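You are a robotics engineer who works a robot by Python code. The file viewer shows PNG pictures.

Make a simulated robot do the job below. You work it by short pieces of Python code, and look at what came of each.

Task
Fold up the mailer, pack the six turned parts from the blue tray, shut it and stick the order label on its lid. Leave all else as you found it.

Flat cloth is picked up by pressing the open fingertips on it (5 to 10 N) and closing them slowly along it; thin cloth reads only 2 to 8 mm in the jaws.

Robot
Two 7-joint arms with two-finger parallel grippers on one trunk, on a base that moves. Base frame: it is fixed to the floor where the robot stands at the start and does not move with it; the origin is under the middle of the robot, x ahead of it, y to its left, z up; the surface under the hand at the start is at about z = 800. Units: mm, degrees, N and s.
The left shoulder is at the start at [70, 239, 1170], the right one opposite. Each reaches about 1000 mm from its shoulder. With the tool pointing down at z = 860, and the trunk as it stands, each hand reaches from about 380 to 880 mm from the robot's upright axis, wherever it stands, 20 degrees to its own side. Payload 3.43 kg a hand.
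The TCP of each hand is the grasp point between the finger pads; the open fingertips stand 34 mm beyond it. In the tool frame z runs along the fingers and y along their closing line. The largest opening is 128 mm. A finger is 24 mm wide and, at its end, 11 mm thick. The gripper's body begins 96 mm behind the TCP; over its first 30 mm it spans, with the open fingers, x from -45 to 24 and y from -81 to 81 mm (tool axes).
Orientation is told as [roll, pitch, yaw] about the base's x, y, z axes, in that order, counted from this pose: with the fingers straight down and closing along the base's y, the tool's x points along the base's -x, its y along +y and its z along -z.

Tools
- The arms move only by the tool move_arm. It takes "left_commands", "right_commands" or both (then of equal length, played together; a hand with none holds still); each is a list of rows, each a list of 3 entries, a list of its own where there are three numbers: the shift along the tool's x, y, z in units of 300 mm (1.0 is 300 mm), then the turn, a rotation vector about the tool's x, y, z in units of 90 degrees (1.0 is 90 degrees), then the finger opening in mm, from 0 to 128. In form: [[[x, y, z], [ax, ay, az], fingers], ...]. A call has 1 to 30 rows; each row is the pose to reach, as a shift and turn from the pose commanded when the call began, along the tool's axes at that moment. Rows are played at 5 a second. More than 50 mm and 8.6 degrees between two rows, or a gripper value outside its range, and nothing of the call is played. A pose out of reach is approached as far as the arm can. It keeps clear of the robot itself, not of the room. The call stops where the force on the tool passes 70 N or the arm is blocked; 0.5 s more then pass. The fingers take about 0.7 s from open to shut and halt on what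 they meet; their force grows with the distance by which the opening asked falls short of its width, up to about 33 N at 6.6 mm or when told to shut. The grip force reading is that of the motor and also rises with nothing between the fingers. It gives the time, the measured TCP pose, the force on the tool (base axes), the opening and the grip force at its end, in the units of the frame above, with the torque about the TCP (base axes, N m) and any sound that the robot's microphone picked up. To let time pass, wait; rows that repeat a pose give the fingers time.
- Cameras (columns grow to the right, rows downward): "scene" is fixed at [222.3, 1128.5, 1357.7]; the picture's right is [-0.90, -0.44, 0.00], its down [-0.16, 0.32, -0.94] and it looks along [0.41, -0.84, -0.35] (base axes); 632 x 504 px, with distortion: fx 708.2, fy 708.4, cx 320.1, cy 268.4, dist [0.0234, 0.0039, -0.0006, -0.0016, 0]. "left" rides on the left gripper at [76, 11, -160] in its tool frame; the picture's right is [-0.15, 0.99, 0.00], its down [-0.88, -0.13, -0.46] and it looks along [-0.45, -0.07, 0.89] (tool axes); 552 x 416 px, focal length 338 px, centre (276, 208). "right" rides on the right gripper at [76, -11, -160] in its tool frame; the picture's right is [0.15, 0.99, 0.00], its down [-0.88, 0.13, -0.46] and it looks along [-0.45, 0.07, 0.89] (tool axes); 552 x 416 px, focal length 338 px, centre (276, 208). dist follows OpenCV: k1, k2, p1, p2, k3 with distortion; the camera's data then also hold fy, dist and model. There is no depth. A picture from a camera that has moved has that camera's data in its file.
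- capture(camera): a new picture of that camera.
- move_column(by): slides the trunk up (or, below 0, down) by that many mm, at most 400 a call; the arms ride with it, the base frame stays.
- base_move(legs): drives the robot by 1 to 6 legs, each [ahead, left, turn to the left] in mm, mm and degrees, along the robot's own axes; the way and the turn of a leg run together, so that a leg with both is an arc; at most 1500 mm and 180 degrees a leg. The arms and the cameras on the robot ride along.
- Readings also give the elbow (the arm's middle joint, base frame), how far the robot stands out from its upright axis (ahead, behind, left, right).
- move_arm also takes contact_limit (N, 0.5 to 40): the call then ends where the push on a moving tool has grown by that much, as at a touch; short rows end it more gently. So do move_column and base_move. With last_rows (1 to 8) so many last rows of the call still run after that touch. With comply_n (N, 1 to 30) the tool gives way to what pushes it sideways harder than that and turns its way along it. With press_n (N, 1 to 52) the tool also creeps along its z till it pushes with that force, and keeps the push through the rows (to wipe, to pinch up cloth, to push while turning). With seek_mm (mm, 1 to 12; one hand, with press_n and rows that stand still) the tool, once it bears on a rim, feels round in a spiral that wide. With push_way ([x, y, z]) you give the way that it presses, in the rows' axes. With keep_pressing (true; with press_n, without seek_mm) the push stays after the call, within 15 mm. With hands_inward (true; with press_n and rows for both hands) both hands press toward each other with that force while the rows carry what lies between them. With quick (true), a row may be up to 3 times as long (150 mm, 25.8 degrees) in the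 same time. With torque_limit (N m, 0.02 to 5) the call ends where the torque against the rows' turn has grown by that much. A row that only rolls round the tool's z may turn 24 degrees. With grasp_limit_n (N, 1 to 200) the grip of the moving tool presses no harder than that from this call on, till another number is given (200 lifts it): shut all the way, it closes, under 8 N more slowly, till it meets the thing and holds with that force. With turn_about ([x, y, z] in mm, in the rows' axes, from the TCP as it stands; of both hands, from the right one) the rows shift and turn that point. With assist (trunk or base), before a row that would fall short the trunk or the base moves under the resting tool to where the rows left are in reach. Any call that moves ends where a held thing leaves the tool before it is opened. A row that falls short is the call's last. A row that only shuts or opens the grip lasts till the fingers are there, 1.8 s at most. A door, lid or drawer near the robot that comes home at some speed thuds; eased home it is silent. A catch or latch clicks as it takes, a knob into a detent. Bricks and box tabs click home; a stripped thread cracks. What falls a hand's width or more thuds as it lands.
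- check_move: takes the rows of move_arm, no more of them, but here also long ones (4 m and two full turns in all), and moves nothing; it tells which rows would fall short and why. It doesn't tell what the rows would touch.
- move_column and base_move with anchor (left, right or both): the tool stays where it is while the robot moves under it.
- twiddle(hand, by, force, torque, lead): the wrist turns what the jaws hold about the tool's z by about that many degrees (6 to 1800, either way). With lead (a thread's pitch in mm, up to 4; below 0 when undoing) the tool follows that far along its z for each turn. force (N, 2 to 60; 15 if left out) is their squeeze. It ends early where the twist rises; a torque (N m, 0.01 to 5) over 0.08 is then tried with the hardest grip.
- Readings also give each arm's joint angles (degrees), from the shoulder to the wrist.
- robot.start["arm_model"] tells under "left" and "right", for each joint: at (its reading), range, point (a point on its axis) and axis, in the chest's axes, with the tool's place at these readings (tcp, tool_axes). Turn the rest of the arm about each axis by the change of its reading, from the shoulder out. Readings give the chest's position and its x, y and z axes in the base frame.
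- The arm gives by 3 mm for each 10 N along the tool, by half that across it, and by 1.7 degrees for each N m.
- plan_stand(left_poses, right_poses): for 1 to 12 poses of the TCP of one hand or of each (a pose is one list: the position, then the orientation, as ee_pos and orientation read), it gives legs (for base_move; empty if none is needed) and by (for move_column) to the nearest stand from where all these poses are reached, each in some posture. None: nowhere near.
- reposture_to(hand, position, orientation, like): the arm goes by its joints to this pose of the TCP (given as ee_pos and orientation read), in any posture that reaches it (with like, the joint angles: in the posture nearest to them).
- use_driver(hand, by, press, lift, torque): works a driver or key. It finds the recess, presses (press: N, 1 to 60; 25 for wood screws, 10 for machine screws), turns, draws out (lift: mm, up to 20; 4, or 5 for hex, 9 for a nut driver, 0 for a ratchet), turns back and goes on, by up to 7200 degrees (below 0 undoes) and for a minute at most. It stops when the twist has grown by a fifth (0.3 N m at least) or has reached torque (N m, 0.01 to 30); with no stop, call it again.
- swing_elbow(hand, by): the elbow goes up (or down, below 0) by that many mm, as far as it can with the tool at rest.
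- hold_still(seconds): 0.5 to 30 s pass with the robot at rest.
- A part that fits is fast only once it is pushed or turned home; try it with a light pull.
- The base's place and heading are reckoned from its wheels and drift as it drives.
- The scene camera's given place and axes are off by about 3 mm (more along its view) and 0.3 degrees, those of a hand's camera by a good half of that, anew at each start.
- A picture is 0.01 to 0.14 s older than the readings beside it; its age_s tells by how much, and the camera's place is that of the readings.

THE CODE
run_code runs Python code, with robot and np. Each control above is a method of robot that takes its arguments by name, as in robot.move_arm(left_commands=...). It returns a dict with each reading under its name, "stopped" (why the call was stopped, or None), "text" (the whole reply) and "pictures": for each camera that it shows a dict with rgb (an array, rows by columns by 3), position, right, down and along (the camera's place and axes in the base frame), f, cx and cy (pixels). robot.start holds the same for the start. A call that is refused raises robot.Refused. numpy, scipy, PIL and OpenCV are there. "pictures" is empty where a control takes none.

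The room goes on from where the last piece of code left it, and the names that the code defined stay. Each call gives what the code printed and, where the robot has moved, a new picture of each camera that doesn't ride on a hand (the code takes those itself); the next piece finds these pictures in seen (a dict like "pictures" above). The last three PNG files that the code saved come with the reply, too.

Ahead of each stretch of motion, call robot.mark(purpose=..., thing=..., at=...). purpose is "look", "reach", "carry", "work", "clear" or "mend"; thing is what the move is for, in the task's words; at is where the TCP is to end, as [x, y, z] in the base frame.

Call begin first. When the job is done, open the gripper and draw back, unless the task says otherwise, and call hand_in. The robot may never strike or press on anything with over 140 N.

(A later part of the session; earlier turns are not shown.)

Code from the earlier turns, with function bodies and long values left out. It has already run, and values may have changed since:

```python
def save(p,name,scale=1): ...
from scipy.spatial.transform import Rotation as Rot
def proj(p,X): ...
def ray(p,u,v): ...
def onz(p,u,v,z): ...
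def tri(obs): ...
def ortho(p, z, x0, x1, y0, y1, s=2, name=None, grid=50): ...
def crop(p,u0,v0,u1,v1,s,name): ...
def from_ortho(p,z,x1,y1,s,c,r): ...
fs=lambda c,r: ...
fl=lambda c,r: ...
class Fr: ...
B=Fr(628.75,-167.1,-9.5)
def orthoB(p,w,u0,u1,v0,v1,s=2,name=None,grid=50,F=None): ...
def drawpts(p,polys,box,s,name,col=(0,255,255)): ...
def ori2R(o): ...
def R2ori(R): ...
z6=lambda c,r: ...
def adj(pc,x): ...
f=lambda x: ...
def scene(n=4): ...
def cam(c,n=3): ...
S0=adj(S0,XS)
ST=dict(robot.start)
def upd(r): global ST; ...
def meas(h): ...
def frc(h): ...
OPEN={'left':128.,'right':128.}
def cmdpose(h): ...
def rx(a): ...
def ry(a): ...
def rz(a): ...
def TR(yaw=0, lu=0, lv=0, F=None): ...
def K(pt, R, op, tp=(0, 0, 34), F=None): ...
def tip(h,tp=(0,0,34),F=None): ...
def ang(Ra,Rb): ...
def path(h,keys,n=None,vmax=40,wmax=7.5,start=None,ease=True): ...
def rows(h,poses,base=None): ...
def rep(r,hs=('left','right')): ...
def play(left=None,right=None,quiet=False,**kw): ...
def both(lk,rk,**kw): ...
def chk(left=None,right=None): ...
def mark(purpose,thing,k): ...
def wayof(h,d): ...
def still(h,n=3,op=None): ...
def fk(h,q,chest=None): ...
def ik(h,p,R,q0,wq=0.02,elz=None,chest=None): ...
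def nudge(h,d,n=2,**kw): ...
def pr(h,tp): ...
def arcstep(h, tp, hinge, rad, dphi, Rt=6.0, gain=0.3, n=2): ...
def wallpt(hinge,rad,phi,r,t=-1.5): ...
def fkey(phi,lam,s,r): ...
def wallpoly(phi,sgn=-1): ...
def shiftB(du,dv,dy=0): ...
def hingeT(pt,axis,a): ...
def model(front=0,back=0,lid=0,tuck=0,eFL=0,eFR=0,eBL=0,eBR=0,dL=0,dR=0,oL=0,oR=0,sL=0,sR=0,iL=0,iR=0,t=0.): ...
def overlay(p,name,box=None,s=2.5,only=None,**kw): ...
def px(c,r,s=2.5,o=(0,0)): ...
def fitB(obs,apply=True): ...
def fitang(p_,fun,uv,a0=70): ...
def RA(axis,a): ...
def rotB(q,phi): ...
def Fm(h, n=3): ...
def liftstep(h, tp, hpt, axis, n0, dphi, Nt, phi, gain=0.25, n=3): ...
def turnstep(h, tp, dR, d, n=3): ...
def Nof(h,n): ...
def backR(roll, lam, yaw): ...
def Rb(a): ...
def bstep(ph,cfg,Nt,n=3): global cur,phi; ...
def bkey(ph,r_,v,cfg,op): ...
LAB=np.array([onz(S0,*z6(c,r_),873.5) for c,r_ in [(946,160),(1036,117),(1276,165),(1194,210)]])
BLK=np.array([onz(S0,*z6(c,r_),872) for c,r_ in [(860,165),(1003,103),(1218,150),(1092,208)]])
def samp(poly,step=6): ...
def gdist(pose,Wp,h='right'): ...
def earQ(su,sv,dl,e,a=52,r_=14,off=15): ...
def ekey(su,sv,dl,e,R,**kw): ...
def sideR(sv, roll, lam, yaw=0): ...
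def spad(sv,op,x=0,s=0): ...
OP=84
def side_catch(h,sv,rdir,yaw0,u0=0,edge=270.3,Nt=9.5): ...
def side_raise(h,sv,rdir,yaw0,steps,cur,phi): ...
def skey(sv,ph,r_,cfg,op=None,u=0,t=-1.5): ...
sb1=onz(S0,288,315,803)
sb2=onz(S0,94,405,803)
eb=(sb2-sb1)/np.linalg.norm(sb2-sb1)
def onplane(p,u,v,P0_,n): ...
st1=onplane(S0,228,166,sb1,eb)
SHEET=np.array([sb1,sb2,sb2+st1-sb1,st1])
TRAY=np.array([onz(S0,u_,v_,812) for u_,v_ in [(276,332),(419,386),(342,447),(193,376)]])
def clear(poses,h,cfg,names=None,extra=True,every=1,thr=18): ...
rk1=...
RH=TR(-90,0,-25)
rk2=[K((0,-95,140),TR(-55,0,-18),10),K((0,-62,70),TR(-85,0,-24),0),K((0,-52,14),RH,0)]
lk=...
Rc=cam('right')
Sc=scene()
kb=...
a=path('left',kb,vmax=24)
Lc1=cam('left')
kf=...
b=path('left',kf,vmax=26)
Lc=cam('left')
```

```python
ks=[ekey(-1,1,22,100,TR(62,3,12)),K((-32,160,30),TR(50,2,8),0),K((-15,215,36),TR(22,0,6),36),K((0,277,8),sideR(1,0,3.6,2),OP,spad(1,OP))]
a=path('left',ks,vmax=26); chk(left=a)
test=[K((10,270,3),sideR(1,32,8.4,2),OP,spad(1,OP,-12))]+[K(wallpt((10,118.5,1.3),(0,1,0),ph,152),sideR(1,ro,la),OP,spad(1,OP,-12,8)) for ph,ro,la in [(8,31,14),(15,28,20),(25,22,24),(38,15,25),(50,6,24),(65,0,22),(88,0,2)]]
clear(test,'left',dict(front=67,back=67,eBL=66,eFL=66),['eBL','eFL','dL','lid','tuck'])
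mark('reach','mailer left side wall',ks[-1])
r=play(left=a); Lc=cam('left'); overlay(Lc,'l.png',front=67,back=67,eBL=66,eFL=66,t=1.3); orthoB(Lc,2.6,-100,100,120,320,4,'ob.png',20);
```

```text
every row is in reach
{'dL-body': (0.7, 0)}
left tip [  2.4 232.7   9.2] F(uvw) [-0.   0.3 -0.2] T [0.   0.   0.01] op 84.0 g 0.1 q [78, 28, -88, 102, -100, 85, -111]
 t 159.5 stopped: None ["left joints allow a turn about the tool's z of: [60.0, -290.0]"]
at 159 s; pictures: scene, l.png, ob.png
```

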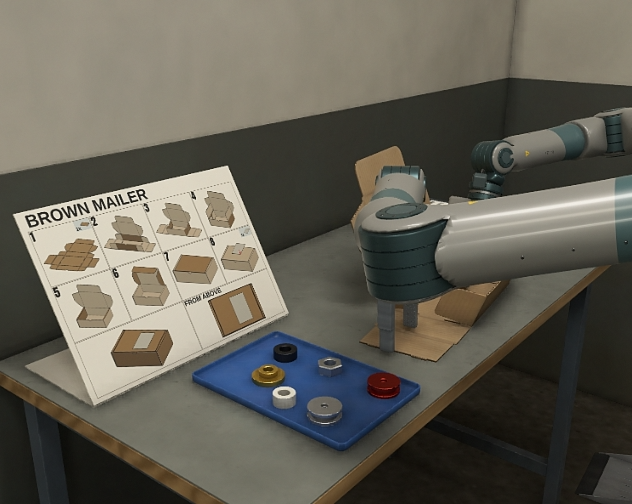

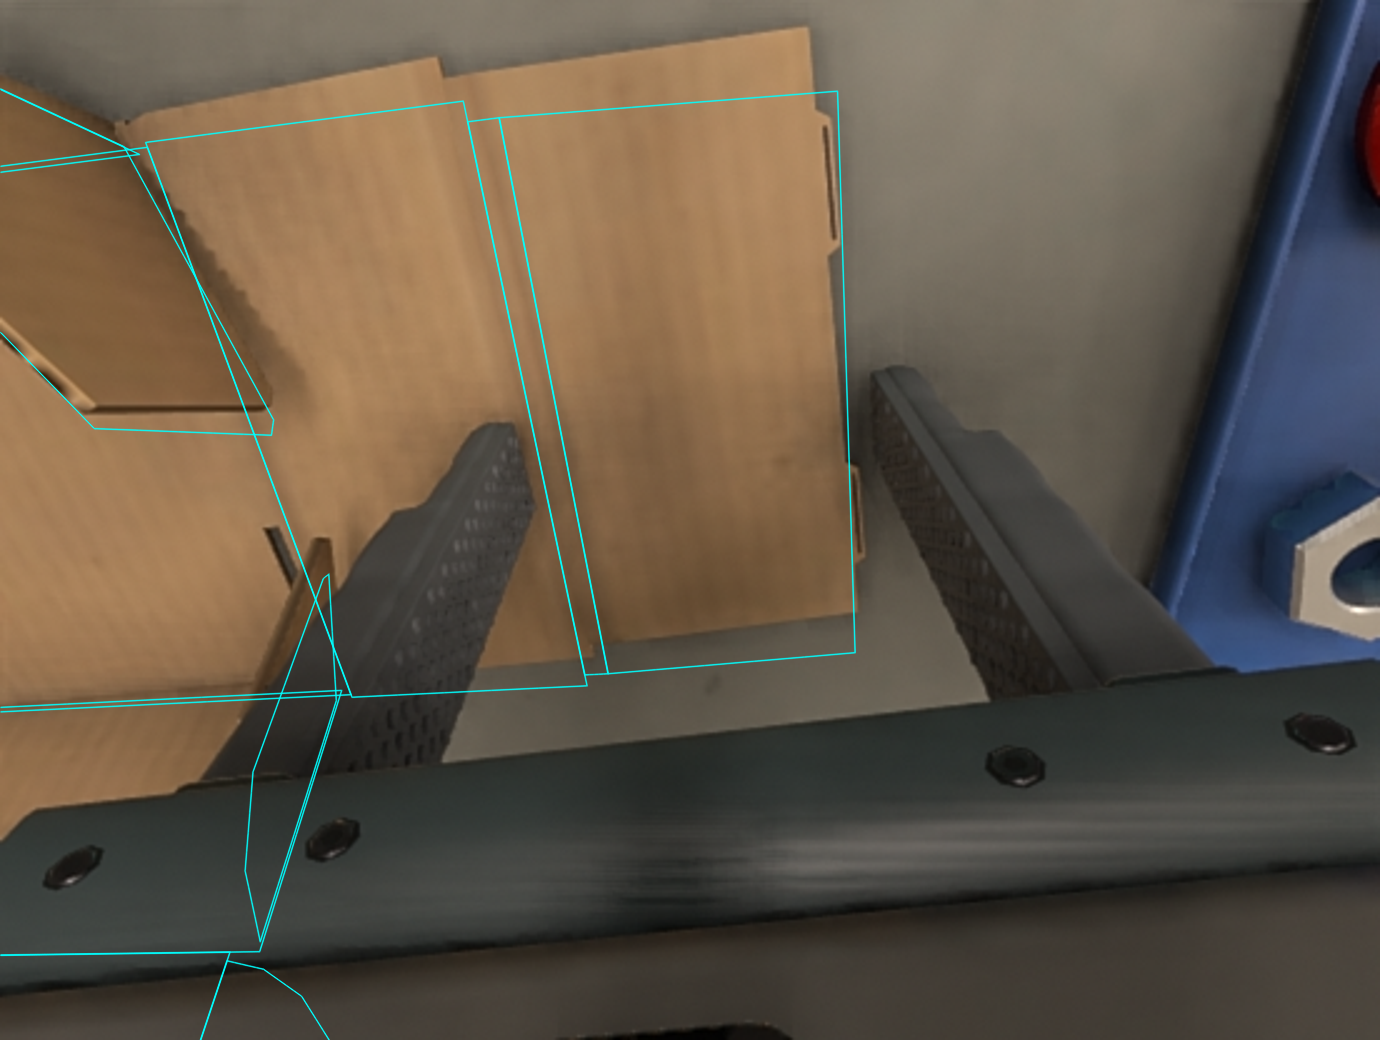

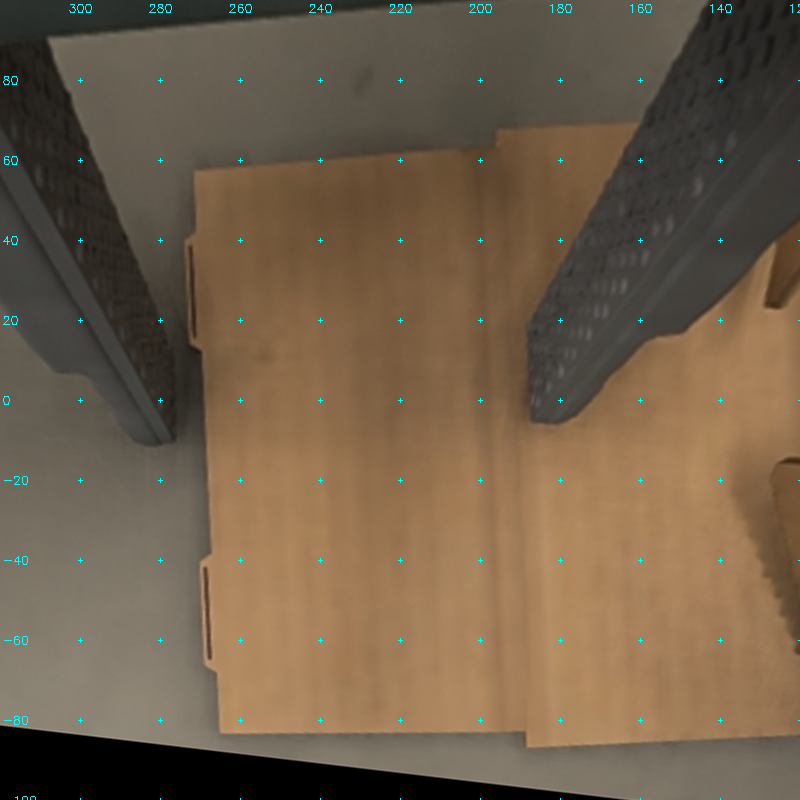

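```python
Rc=cam('right')
fitB([(Lc,(71,270.5,2.6),px(857,611)),(Lc,(-71,270.5,2.6),px(808,27)),(Lc,(-78,192,2.6),px(438,57)),(Lc,(78,192,2.6),px(594,656))])
test=[K((-12,270,3),sideR(1,-32,8.4,-2),OP,spad(1,OP,12))]+[K(wallpt((-10,118.5,1.3),(0,1,0),ph,152),sideR(1,ro,la),OP,spad(1,OP,12,8)) for ph,ro,la in [(8,-31,14),(15,-28,20),(25,-22,24),(38,-15,25),(50,-6,24),(65,0,22),(88,0,2)]]
clear(test,'left',dict(front=67,back=67,eBL=66,eFL=66),['eBL','eFL','dL','lid','tuck','front']); chk(left=test)
k=K((0,274.5,5),sideR(1,0,3.6,-2),OP,spad(1,OP))
r=play(left=path('left',[k]),quiet=True)
mark('work','mailer left side wall',K((-5,270,10),sideR(1,-30,9),OP,spad(1,OP)))
side_catch('left',1,-1,-2,u0=0)
Lc=cam('left'); save(Lc,'l.png',2); overlay(Rc,'r.png',front=67,back=67,t=1.3);
```

```text
shift [-0.1 -0.8  0. ] dyaw 2.62 res [1.7, 1.5, 2.0, -1.0, -2.4, -0.1, -1.6, 1.8]
B [ 545.2 -156.5  800. ] -4.35
{}
every row is in reach
[ -0.5 274.9   0.5] F [ 0.2 -0.8  0.3] T [0.04 0.02 0.  ]
[ -1.2 269.6   1.3] F [-0.4  1.7  2.9] T [0.18 0.04 0.02]
[ -0.7 268.4   0.4] F [-0.5  6.8  0.9] T [ 0.29 -0.05  0.07]
[ -0.7 268.    0.4] F [-0.   8.2  2.3] T [ 0.34 -0.01  0.12]
[-12.9 268.3   0.3] F [ 0.1 11.3  0.4] T [ 0.41 -0.01  0.18]
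[-10.9 267.    1.8] F [4.2 8.2 0.2] T [ 0.25 -0.15  0.05]
[-10.  266.4   2.2] F [3.8 7.7 1.4] T [ 0.23 -0.11  0.09]
at 168 s; pictures: scene, l.png, r.png
```

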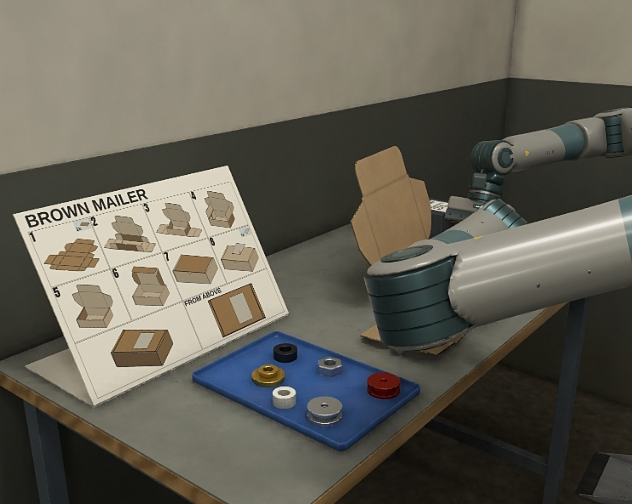

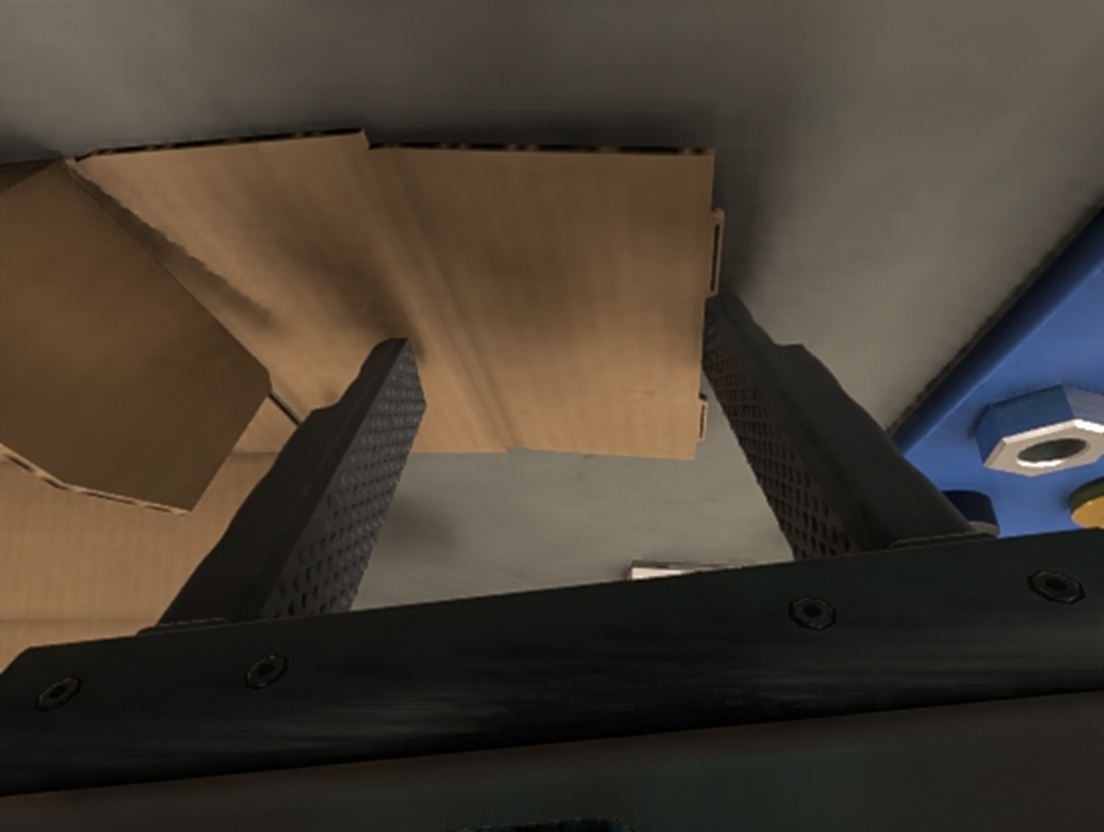

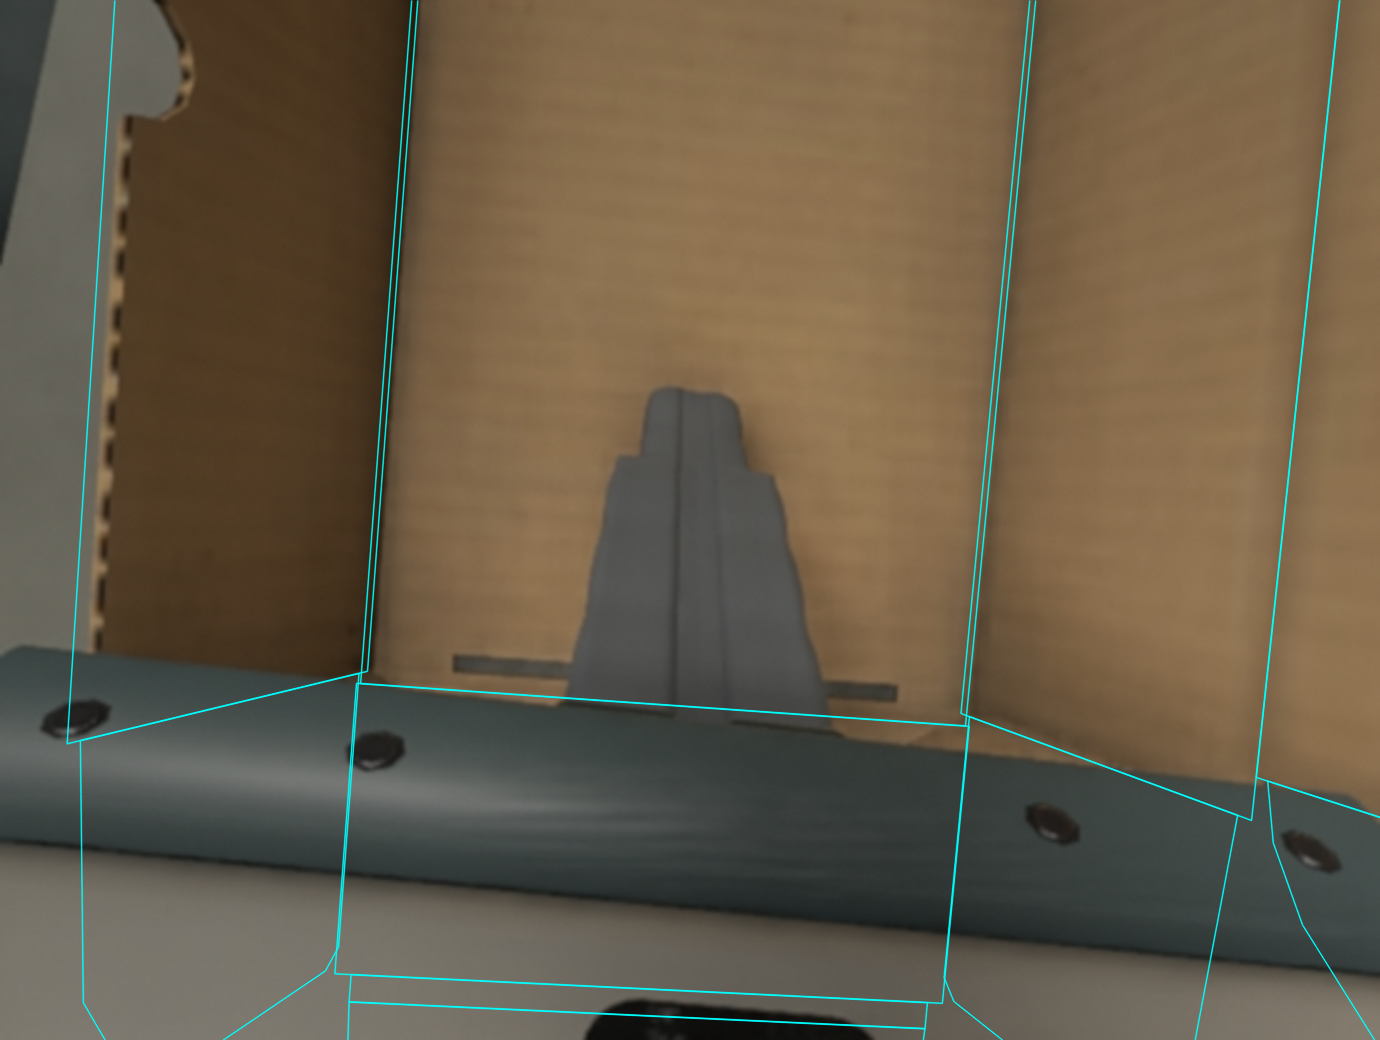

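```python
mark('work','mailer left side wall',K((0,120.5,62),sideR(1,0,0),OP,spad(1,OP)))
cur,phi=side_raise('left',1,-1,-2,[(8,(-30,14,1),8,4),(15,(-27,20,2),7,4),(25,(-21,24,2),5,4),(38,(-14,25,2),4,4)],(-32,8.4,-2),4)
Lc=cam('left'); save(Lc,'l.png',2)
q=tip('left',spad(1,OP))-[0,118.5,1.3]; print(np.hypot(q[1],q[2]),np.degrees(np.arctan2(q[2],q[1])),q)
```

```text
phi 8 tip 8.0 L 149.3 N 5.0 T 0.1 [1.4 4.9 0.6]
phi 15 tip 14.8 L 147.8 N 3.5 T 0.8 [0.2 3.6 0.1]
phi 25 tip 25.3 L 145.1 N 0.6 T 1.2 [-1.1  1.  -0.8]
phi 38 tip 38.3 L 145.1 N 0.6 T 2.0 [-0.6  1.7 -1.2]
137.48335514920976 36.56726127683996 [ -5.81348088 110.42086015  81.90791529]
at 174 s; pictures: scene, l.png
```

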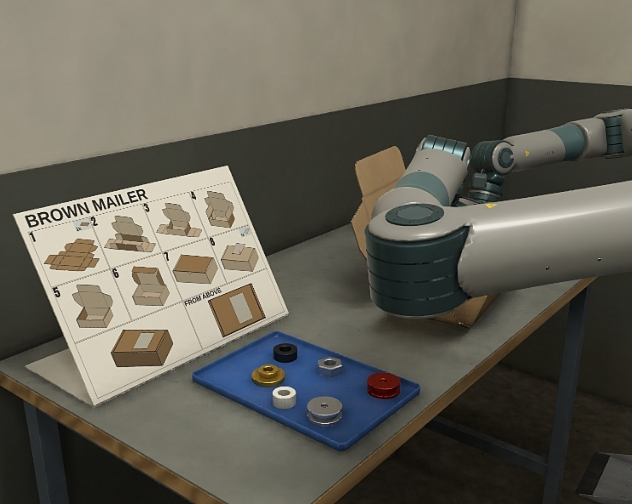

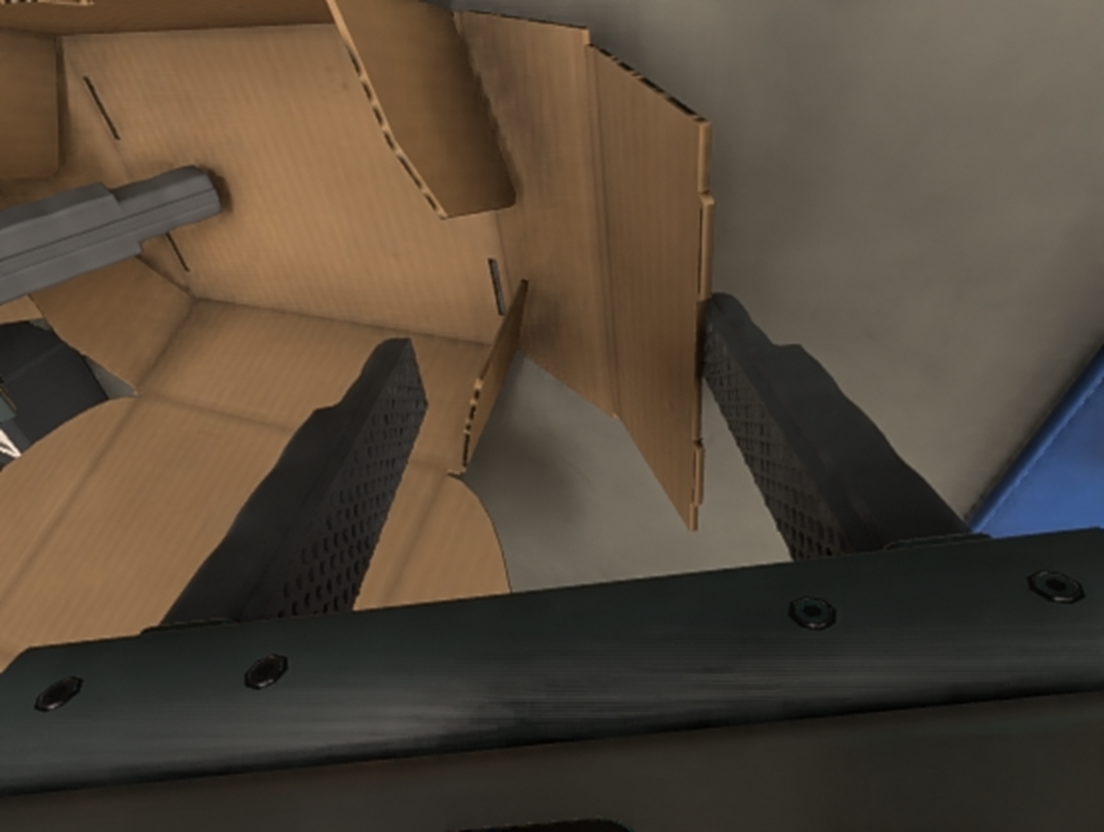

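```python
def ipt(sv,beta,l,u=0,t=1.5):
    b=np.radians(beta); v=118.5-7*np.sin(b/2)-l*np.sin(b)+t*np.cos(b); w=74.8+7*np.cos(b/2)+l*np.cos(b)+t*np.sin(b)
    return np.array([u,sv*v,w])
ks=[skey(1,46,137,(-10,25,1)),skey(1,56,131,(-4,24,0)),skey(1,66,124,(0,23,0)),skey(1,79,124,(0,16,0)),skey(1,90,126,(0,12,0))]
a=path('left',ks,vmax=18); chk(left=a)
r=play(left=a); Lc=cam('left'); overlay(Lc,'l1.png',s=2,front=69,back=66,eBL=90,eFL=90,oL=88,sL=3,iL=3,only=['base','oL','sL','iL','front','back','eFL','eBL'])
ks=[K(ipt(1,be,l),sideR(1,0,la),OP,spad(1,OP)) for be,l,la in [(15,45,14),(30,43,18),(45,42,22),(58,42,26)]]
a=path('left',ks,vmax=9); chk(left=a)
mark('work','mailer left inner wall',ks[-1])
r=play(left=a); Lc=cam('left'); overlay(Lc,'l.png',s=2.5,front=69,back=66,eBL=90,eFL=90,oL=90,sL=29,iL=29,only=['base','oL','sL','iL','front','back','eFL','eBL'])
Rc=cam('right'); save(Rc,'r.png',1.5)
```

```text
every row is in reach
left tip [  4.5  77.7 134.9] F(uvw) [ 0.3  0.4 -0.7] T [0.05 0.   0.02] op 84.3 g 0.1 q [90, 14, -85, 98, -87, 83, -100]
 t 176.0 stopped: None ["left joints allow a turn about the tool's z of: [70.0, -270.0]"]
every row is in reach
left tip [-1.000e-01  4.400e+01  1.244e+02] F(uvw) [-0.4  2.2  4.4] T [ 0.18 -0.02 -0.01] op 84.0 g 0.0 q [84, 17, -82, 102, -90, 72, -101]
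 t 177.7 stopped: None ["left joints allow a turn about the tool's z of: [70.0, -270.0]"]
at 178 s; pictures: scene, l1.png, l.png, r.png
```

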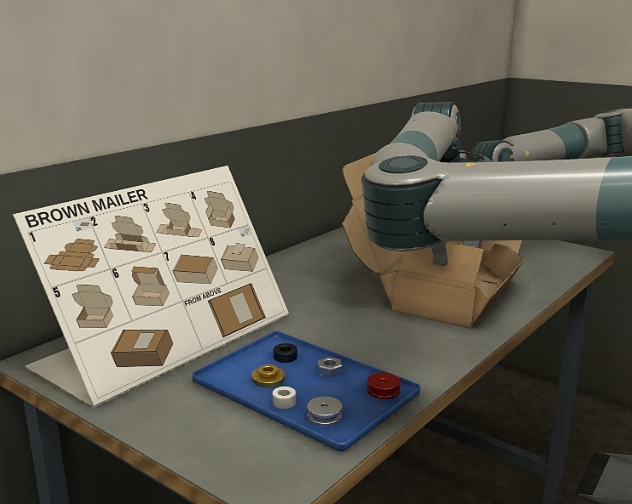

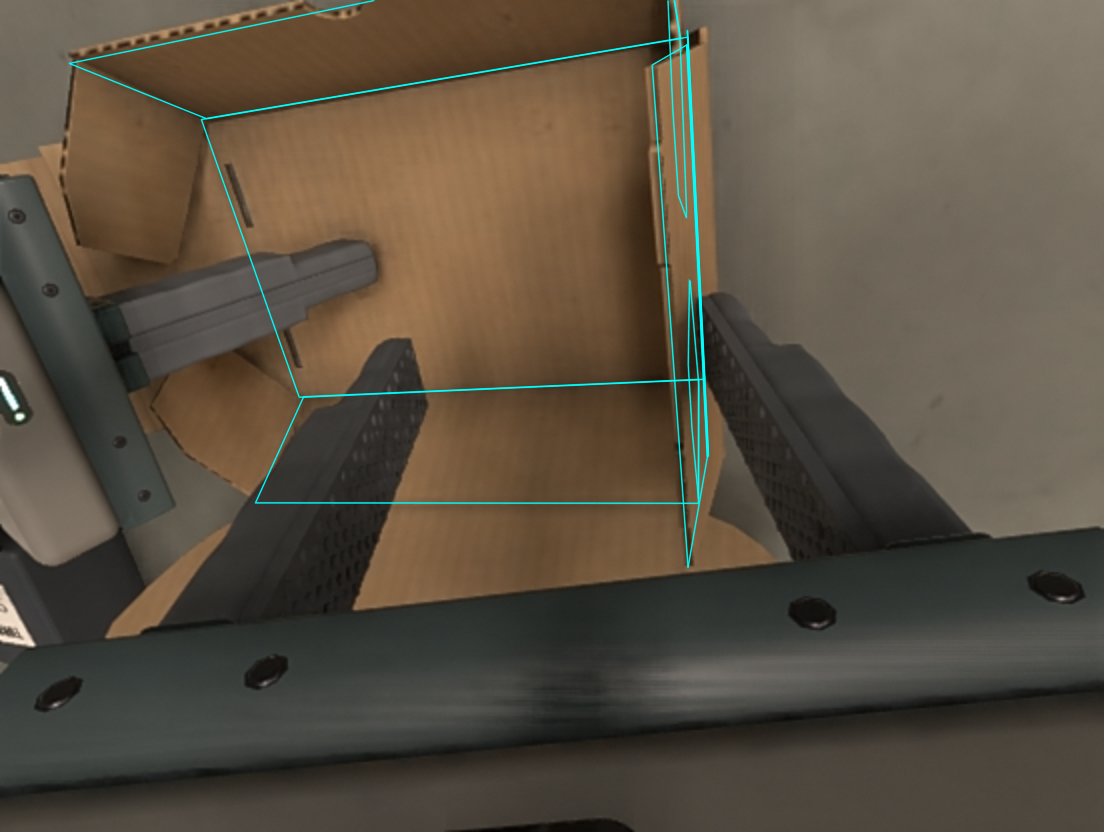

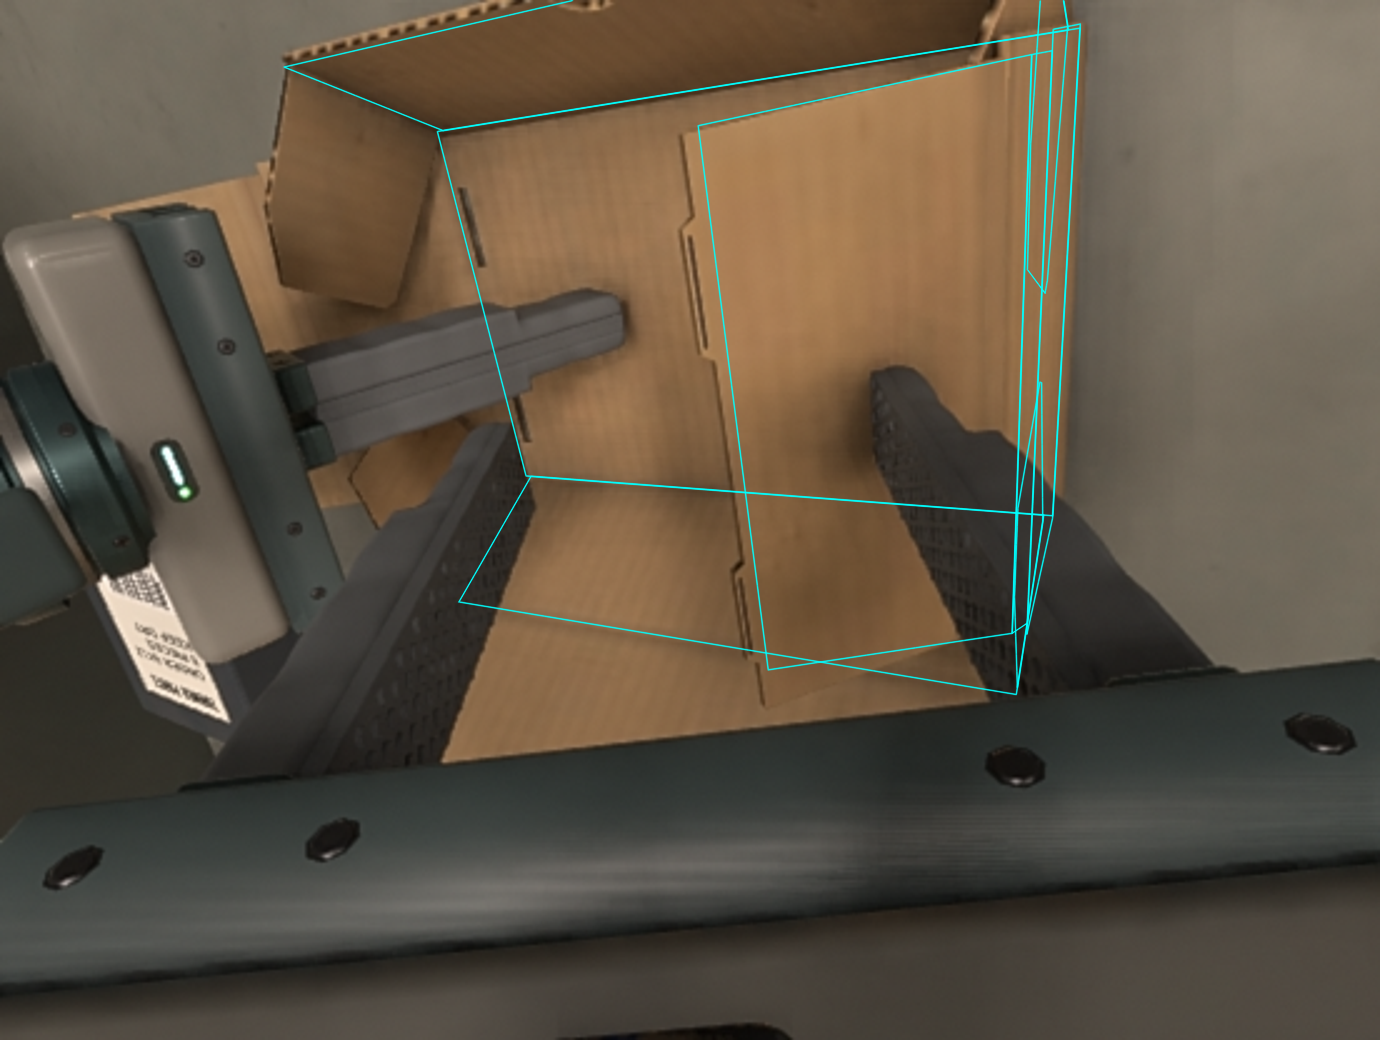

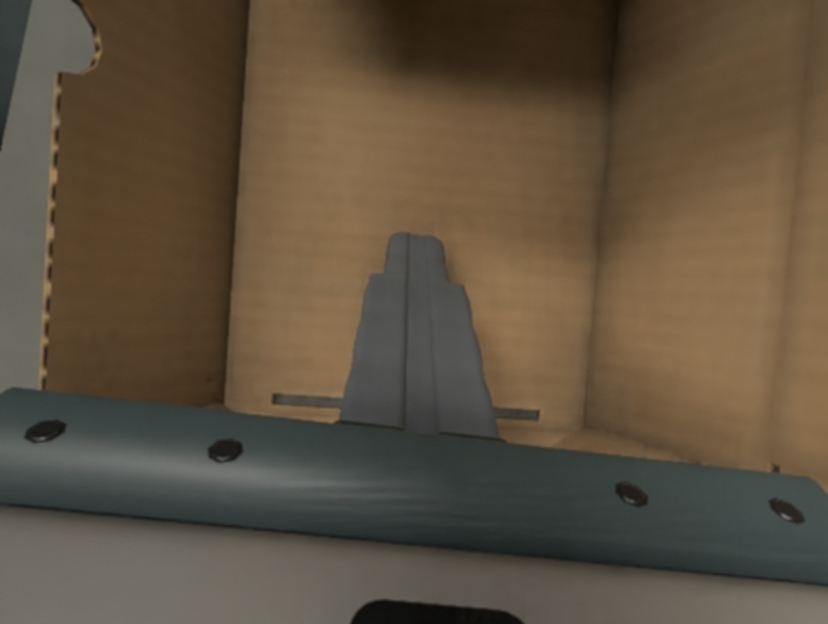

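```python
ks=[K(ipt(1,68,42),sideR(1,0,25),OP,spad(1,OP)),K(ipt(1,78,42)+[0,0,1.5],sideR(1,0,22),OP,spad(1,OP))]
r=play(left=path('left',ks,vmax=6,ease=False))
Lc=cam('left'); overlay(Lc,'l1.png',s=2,front=69,back=66,eBL=90,eFL=90,oL=90,sL=39,iL=39,only=['base','oL','sL','iL','front','back','eFL','eBL'])
def gait(h,fixed_sign,op1,n,lam_fn=None,sv=1,d=(0,0,0),lead=0.5):
    # change the opening while one pad (tool y sign) stays put
    p,R=cmdpose(h); op0=OPEN[h]; c=p+R@np.array([0,fixed_sign*op0/2,34]); ps=[]
    for i in range(1,n+2):
        s=min(i/n,1); op=op0+(op1-op0)*s; Rn=R if lam_fn is None else RA((-sv,0,0),lam_fn(s))@R
        sg=np.clip((i-lead)/n,0,1)
        ps.append((c+B.R@np.asarray(d,float)*s-Rn@np.array([0,fixed_sign*op/2,34]),Rn,op0+(op1-op0)*sg))
    return ps
r=play(left=gait('left',1,8,8))
Lc=cam('left'); overlay(Lc,'l.png',s=2.5,front=69,back=66,eBL=90,eFL=90,oL=90,sL=39,iL=39,only=['base','oL','sL','iL','front','back','eFL','eBL'])
Sc=scene(); crop(Sc,340,180,560,350,5,'s.png')
```

```text
left tip [ -1.2  33.8 108.6] F(uvw) [ 0.1 -0.4  7.7] T [ 0.13 -0.03  0.02] op 83.6 g 0.0 q [84, 14, -84, 99, -91, 74, -100]
 t 179.0 stopped: None ["left joints allow a turn about the tool's z of: [70.0, -270.0]"]
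left tip [-1.9 67.7 98.7] F(uvw) [-1.6 -3.  10.8] T [-0.17  0.04  0.  ] op 7.4 g 0.1 q [83, 18, -84, 102, -91, 73, -102]
 t 181.3 stopped: None ["left joints allow a turn about the tool's z of: [70.0, -270.0]"]
at 181 s; pictures: scene, l1.png, l.png, s.png
```

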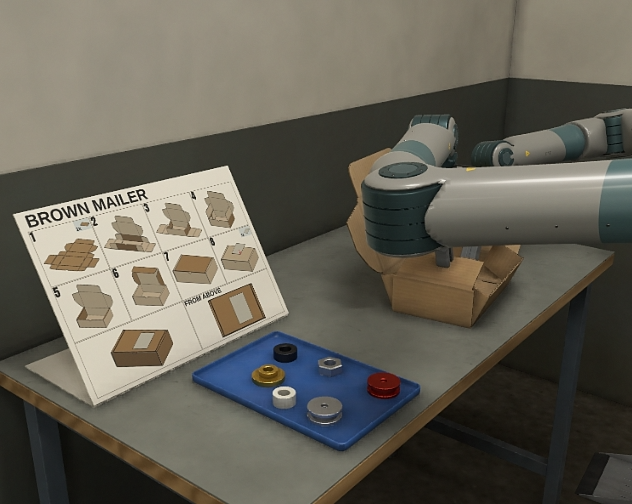

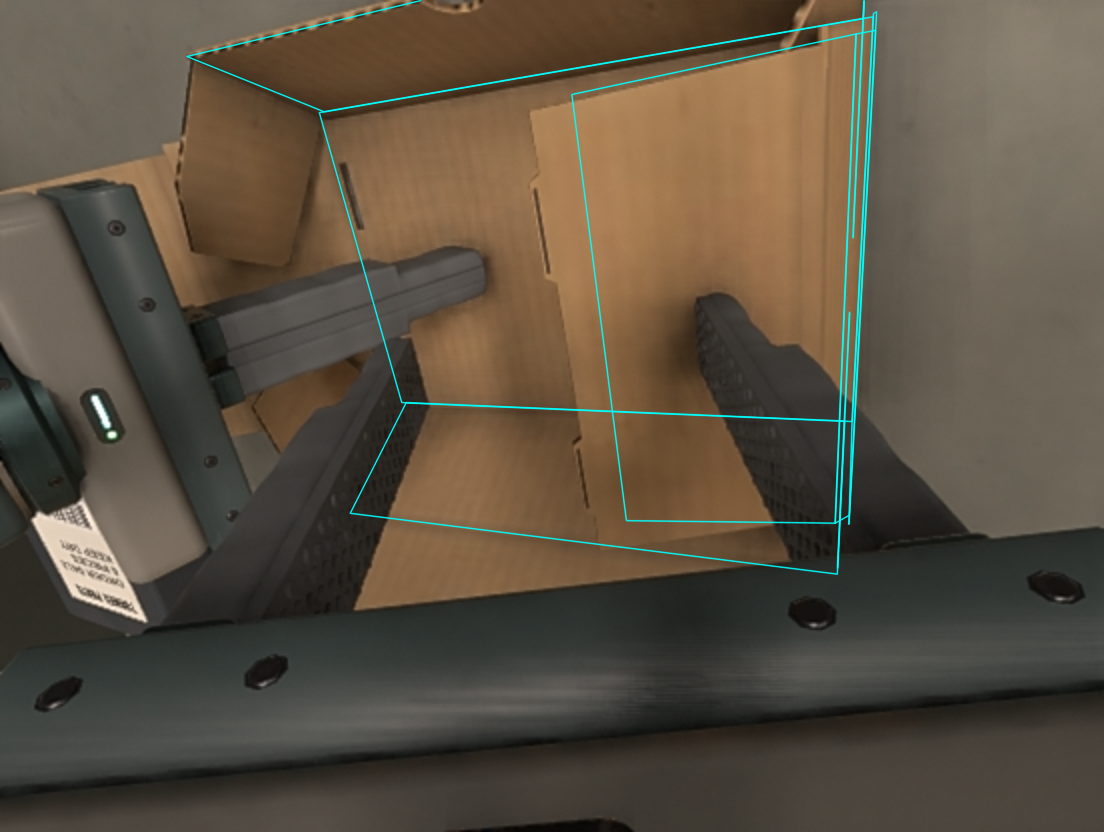

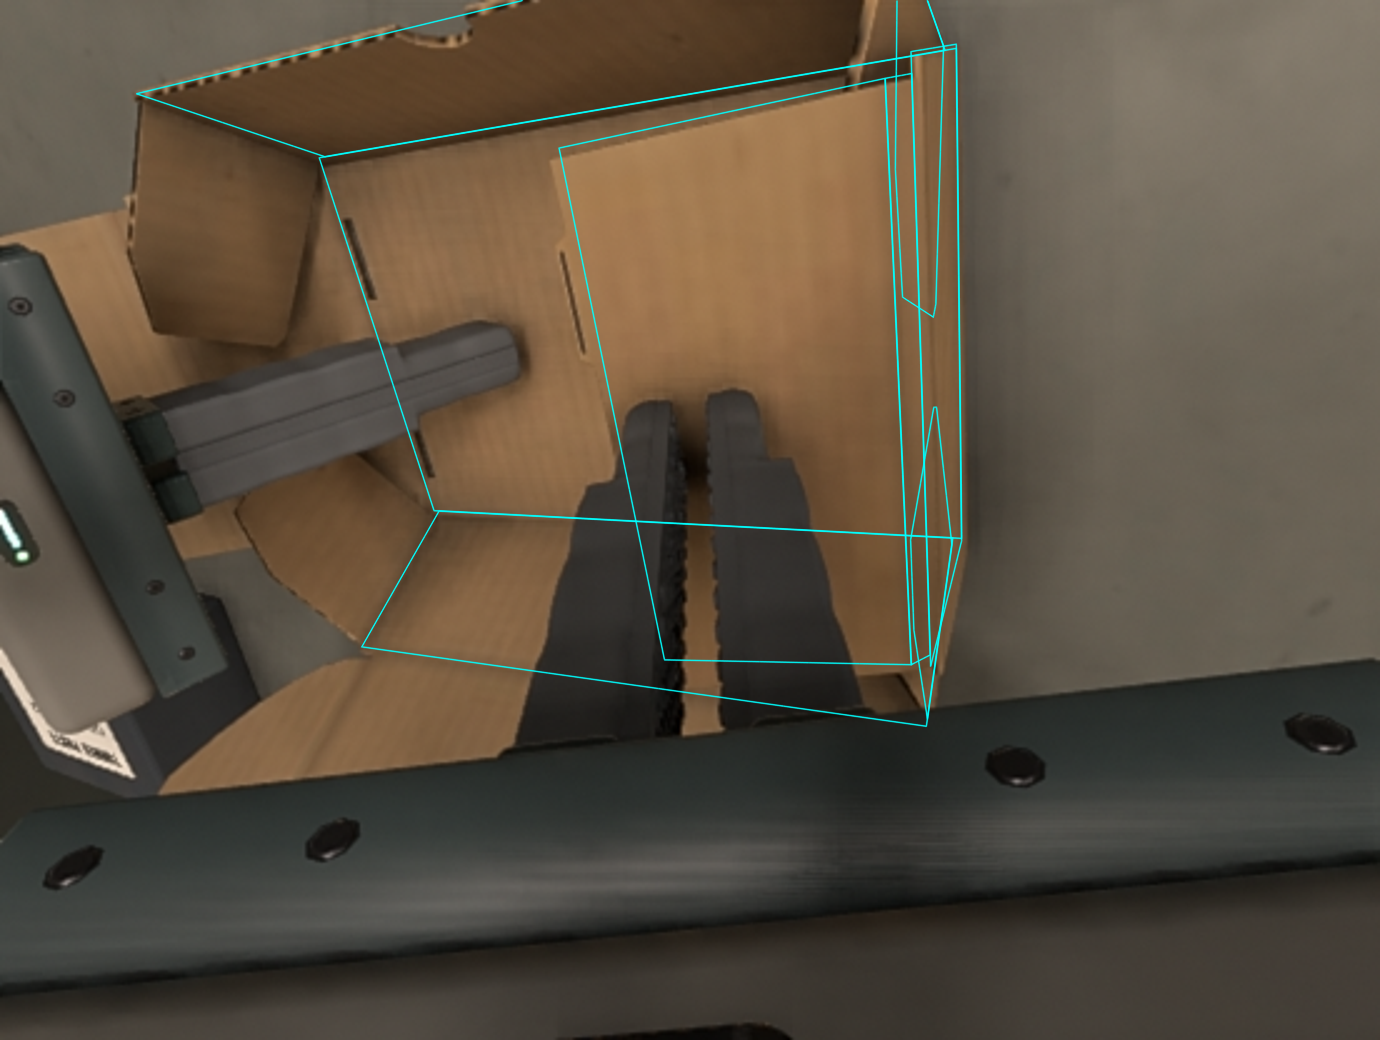

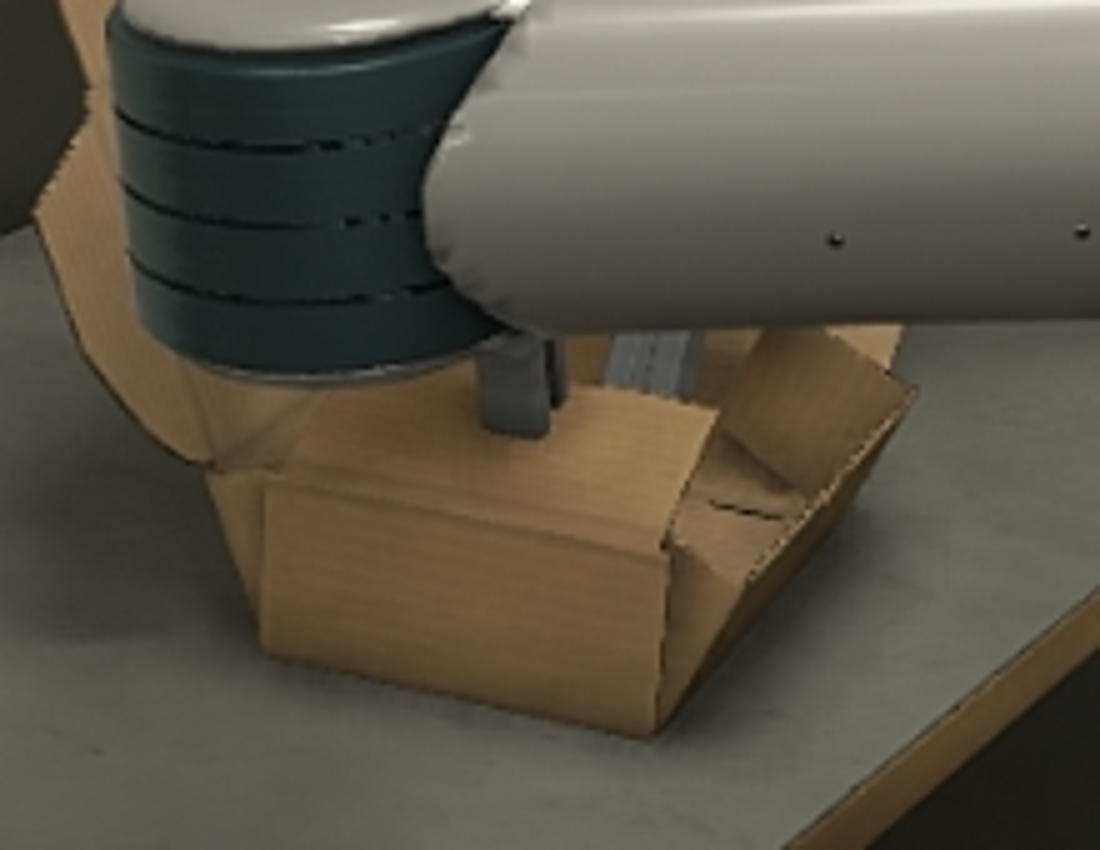

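```python
turnstep('left',(0,0,34),RA((-1,0,0),-17),(0,-1.5,2.5),3); pr('left',(0,0,34))
r=play(left=gait('left',-1,64,6)); pr('left',(0,-32,34))
Lc=cam('left'); save(Lc,'l.png',2.5)
```

```text
[-2.9 65.2 97.2] F [ 1.4 -1.4  4.6] T [-0.11 -0.07  0.05]
left tip [-3.1 93.2 95.6] F(uvw) [ 0.2 -2.6  5.7] T [-0.34 -0.03  0.  ] op 64.5 g 2.0 q [89, 12, -89, 98, -90, 85, -99]
 t 184.0 stopped: None ["left joints allow a turn about the tool's z of: [70.0, -270.0]"]
[-3.3 61.4 98.8] F [ 0.2 -2.6  5.7] T [-0.34 -0.03  0.  ]
at 184 s; pictures: scene, l.png
```

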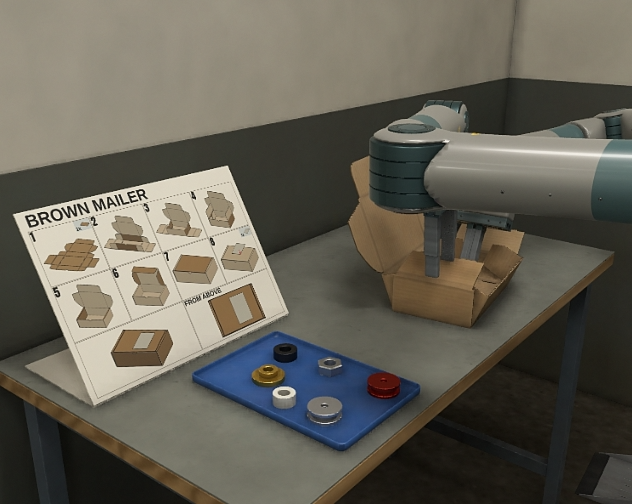

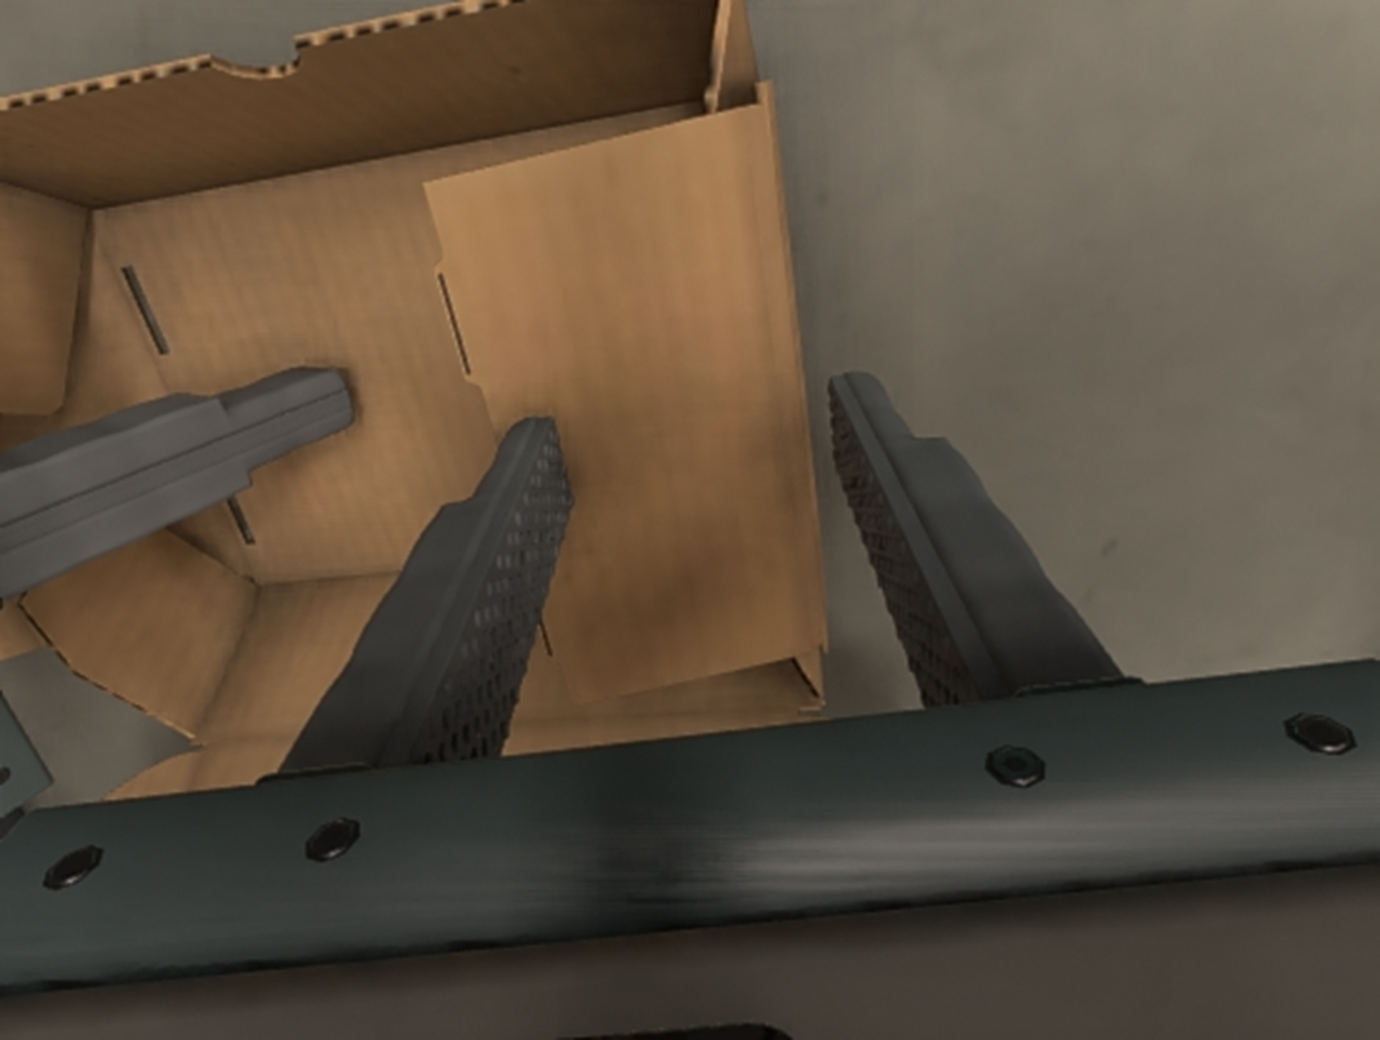

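```python
def cmdpose(h):
    p,R=meas(h); F=frc(h)
    if np.linalg.norm(F)>2.5:
        p=p-F*np.array([.3,.3,.5])
        T=np.array(ST[h+'_torque']); R=Rot.from_rotvec(-np.radians(1.7)*T).as_matrix()@R
    return p,R
RV=TR(-90,0,0)
ks=[K((0,-56,50),TR(-90,0,-20),20),K((1,-80,102),TR(-90,0,-10),80),K((2,-131,100),RV,126)]
a=path('right',ks,vmax=30); chk(right=a); clear(a[2:],'right',dict(front=69,back=66,eBR=65,eFR=65,oR=39),thr=15)
mark('reach','mailer right ears',ks[-1])
r=play(right=a); rep(r,['left'])
Rc=cam('right'); overlay(Rc,'r.png',front=69,back=66,eBR=65,eFR=65,oR=38,only=['base','front','back','eBR','eFR','oR','iR'])
Sc=scene(); overlay(Sc,'s.png',(340,170,570,350),5,front=69,back=66,eBR=65,eFR=65,oR=38,oL=90,sL=38,iL=38);
```

```text
every row is in reach
{}
right tip [  -0.2 -129.4  103.1] F(uvw) [-0.2 -0.5  0.1] T [ 0.   -0.01 -0.01] op 126.2 g 0.1 q [85, 54, -83, 116, -91, 95, -23]
 t 186.0 stopped: None ["right joints allow a turn about the tool's z of: [190.0, -140.0]"]
left tip [-1.1 96.2 94.4] F(uvw) [ 1.8 -1.3  4.1] T [-0.21 -0.02  0.07] op 64.5 g 0.7 q [89, 12, -90, 99, -90, 85, -98]
 t 186.0 stopped: None ["right joints allow a turn about the tool's z of: [190.0, -140.0]"]
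at 186 s; pictures: scene, r.png, s.png
```

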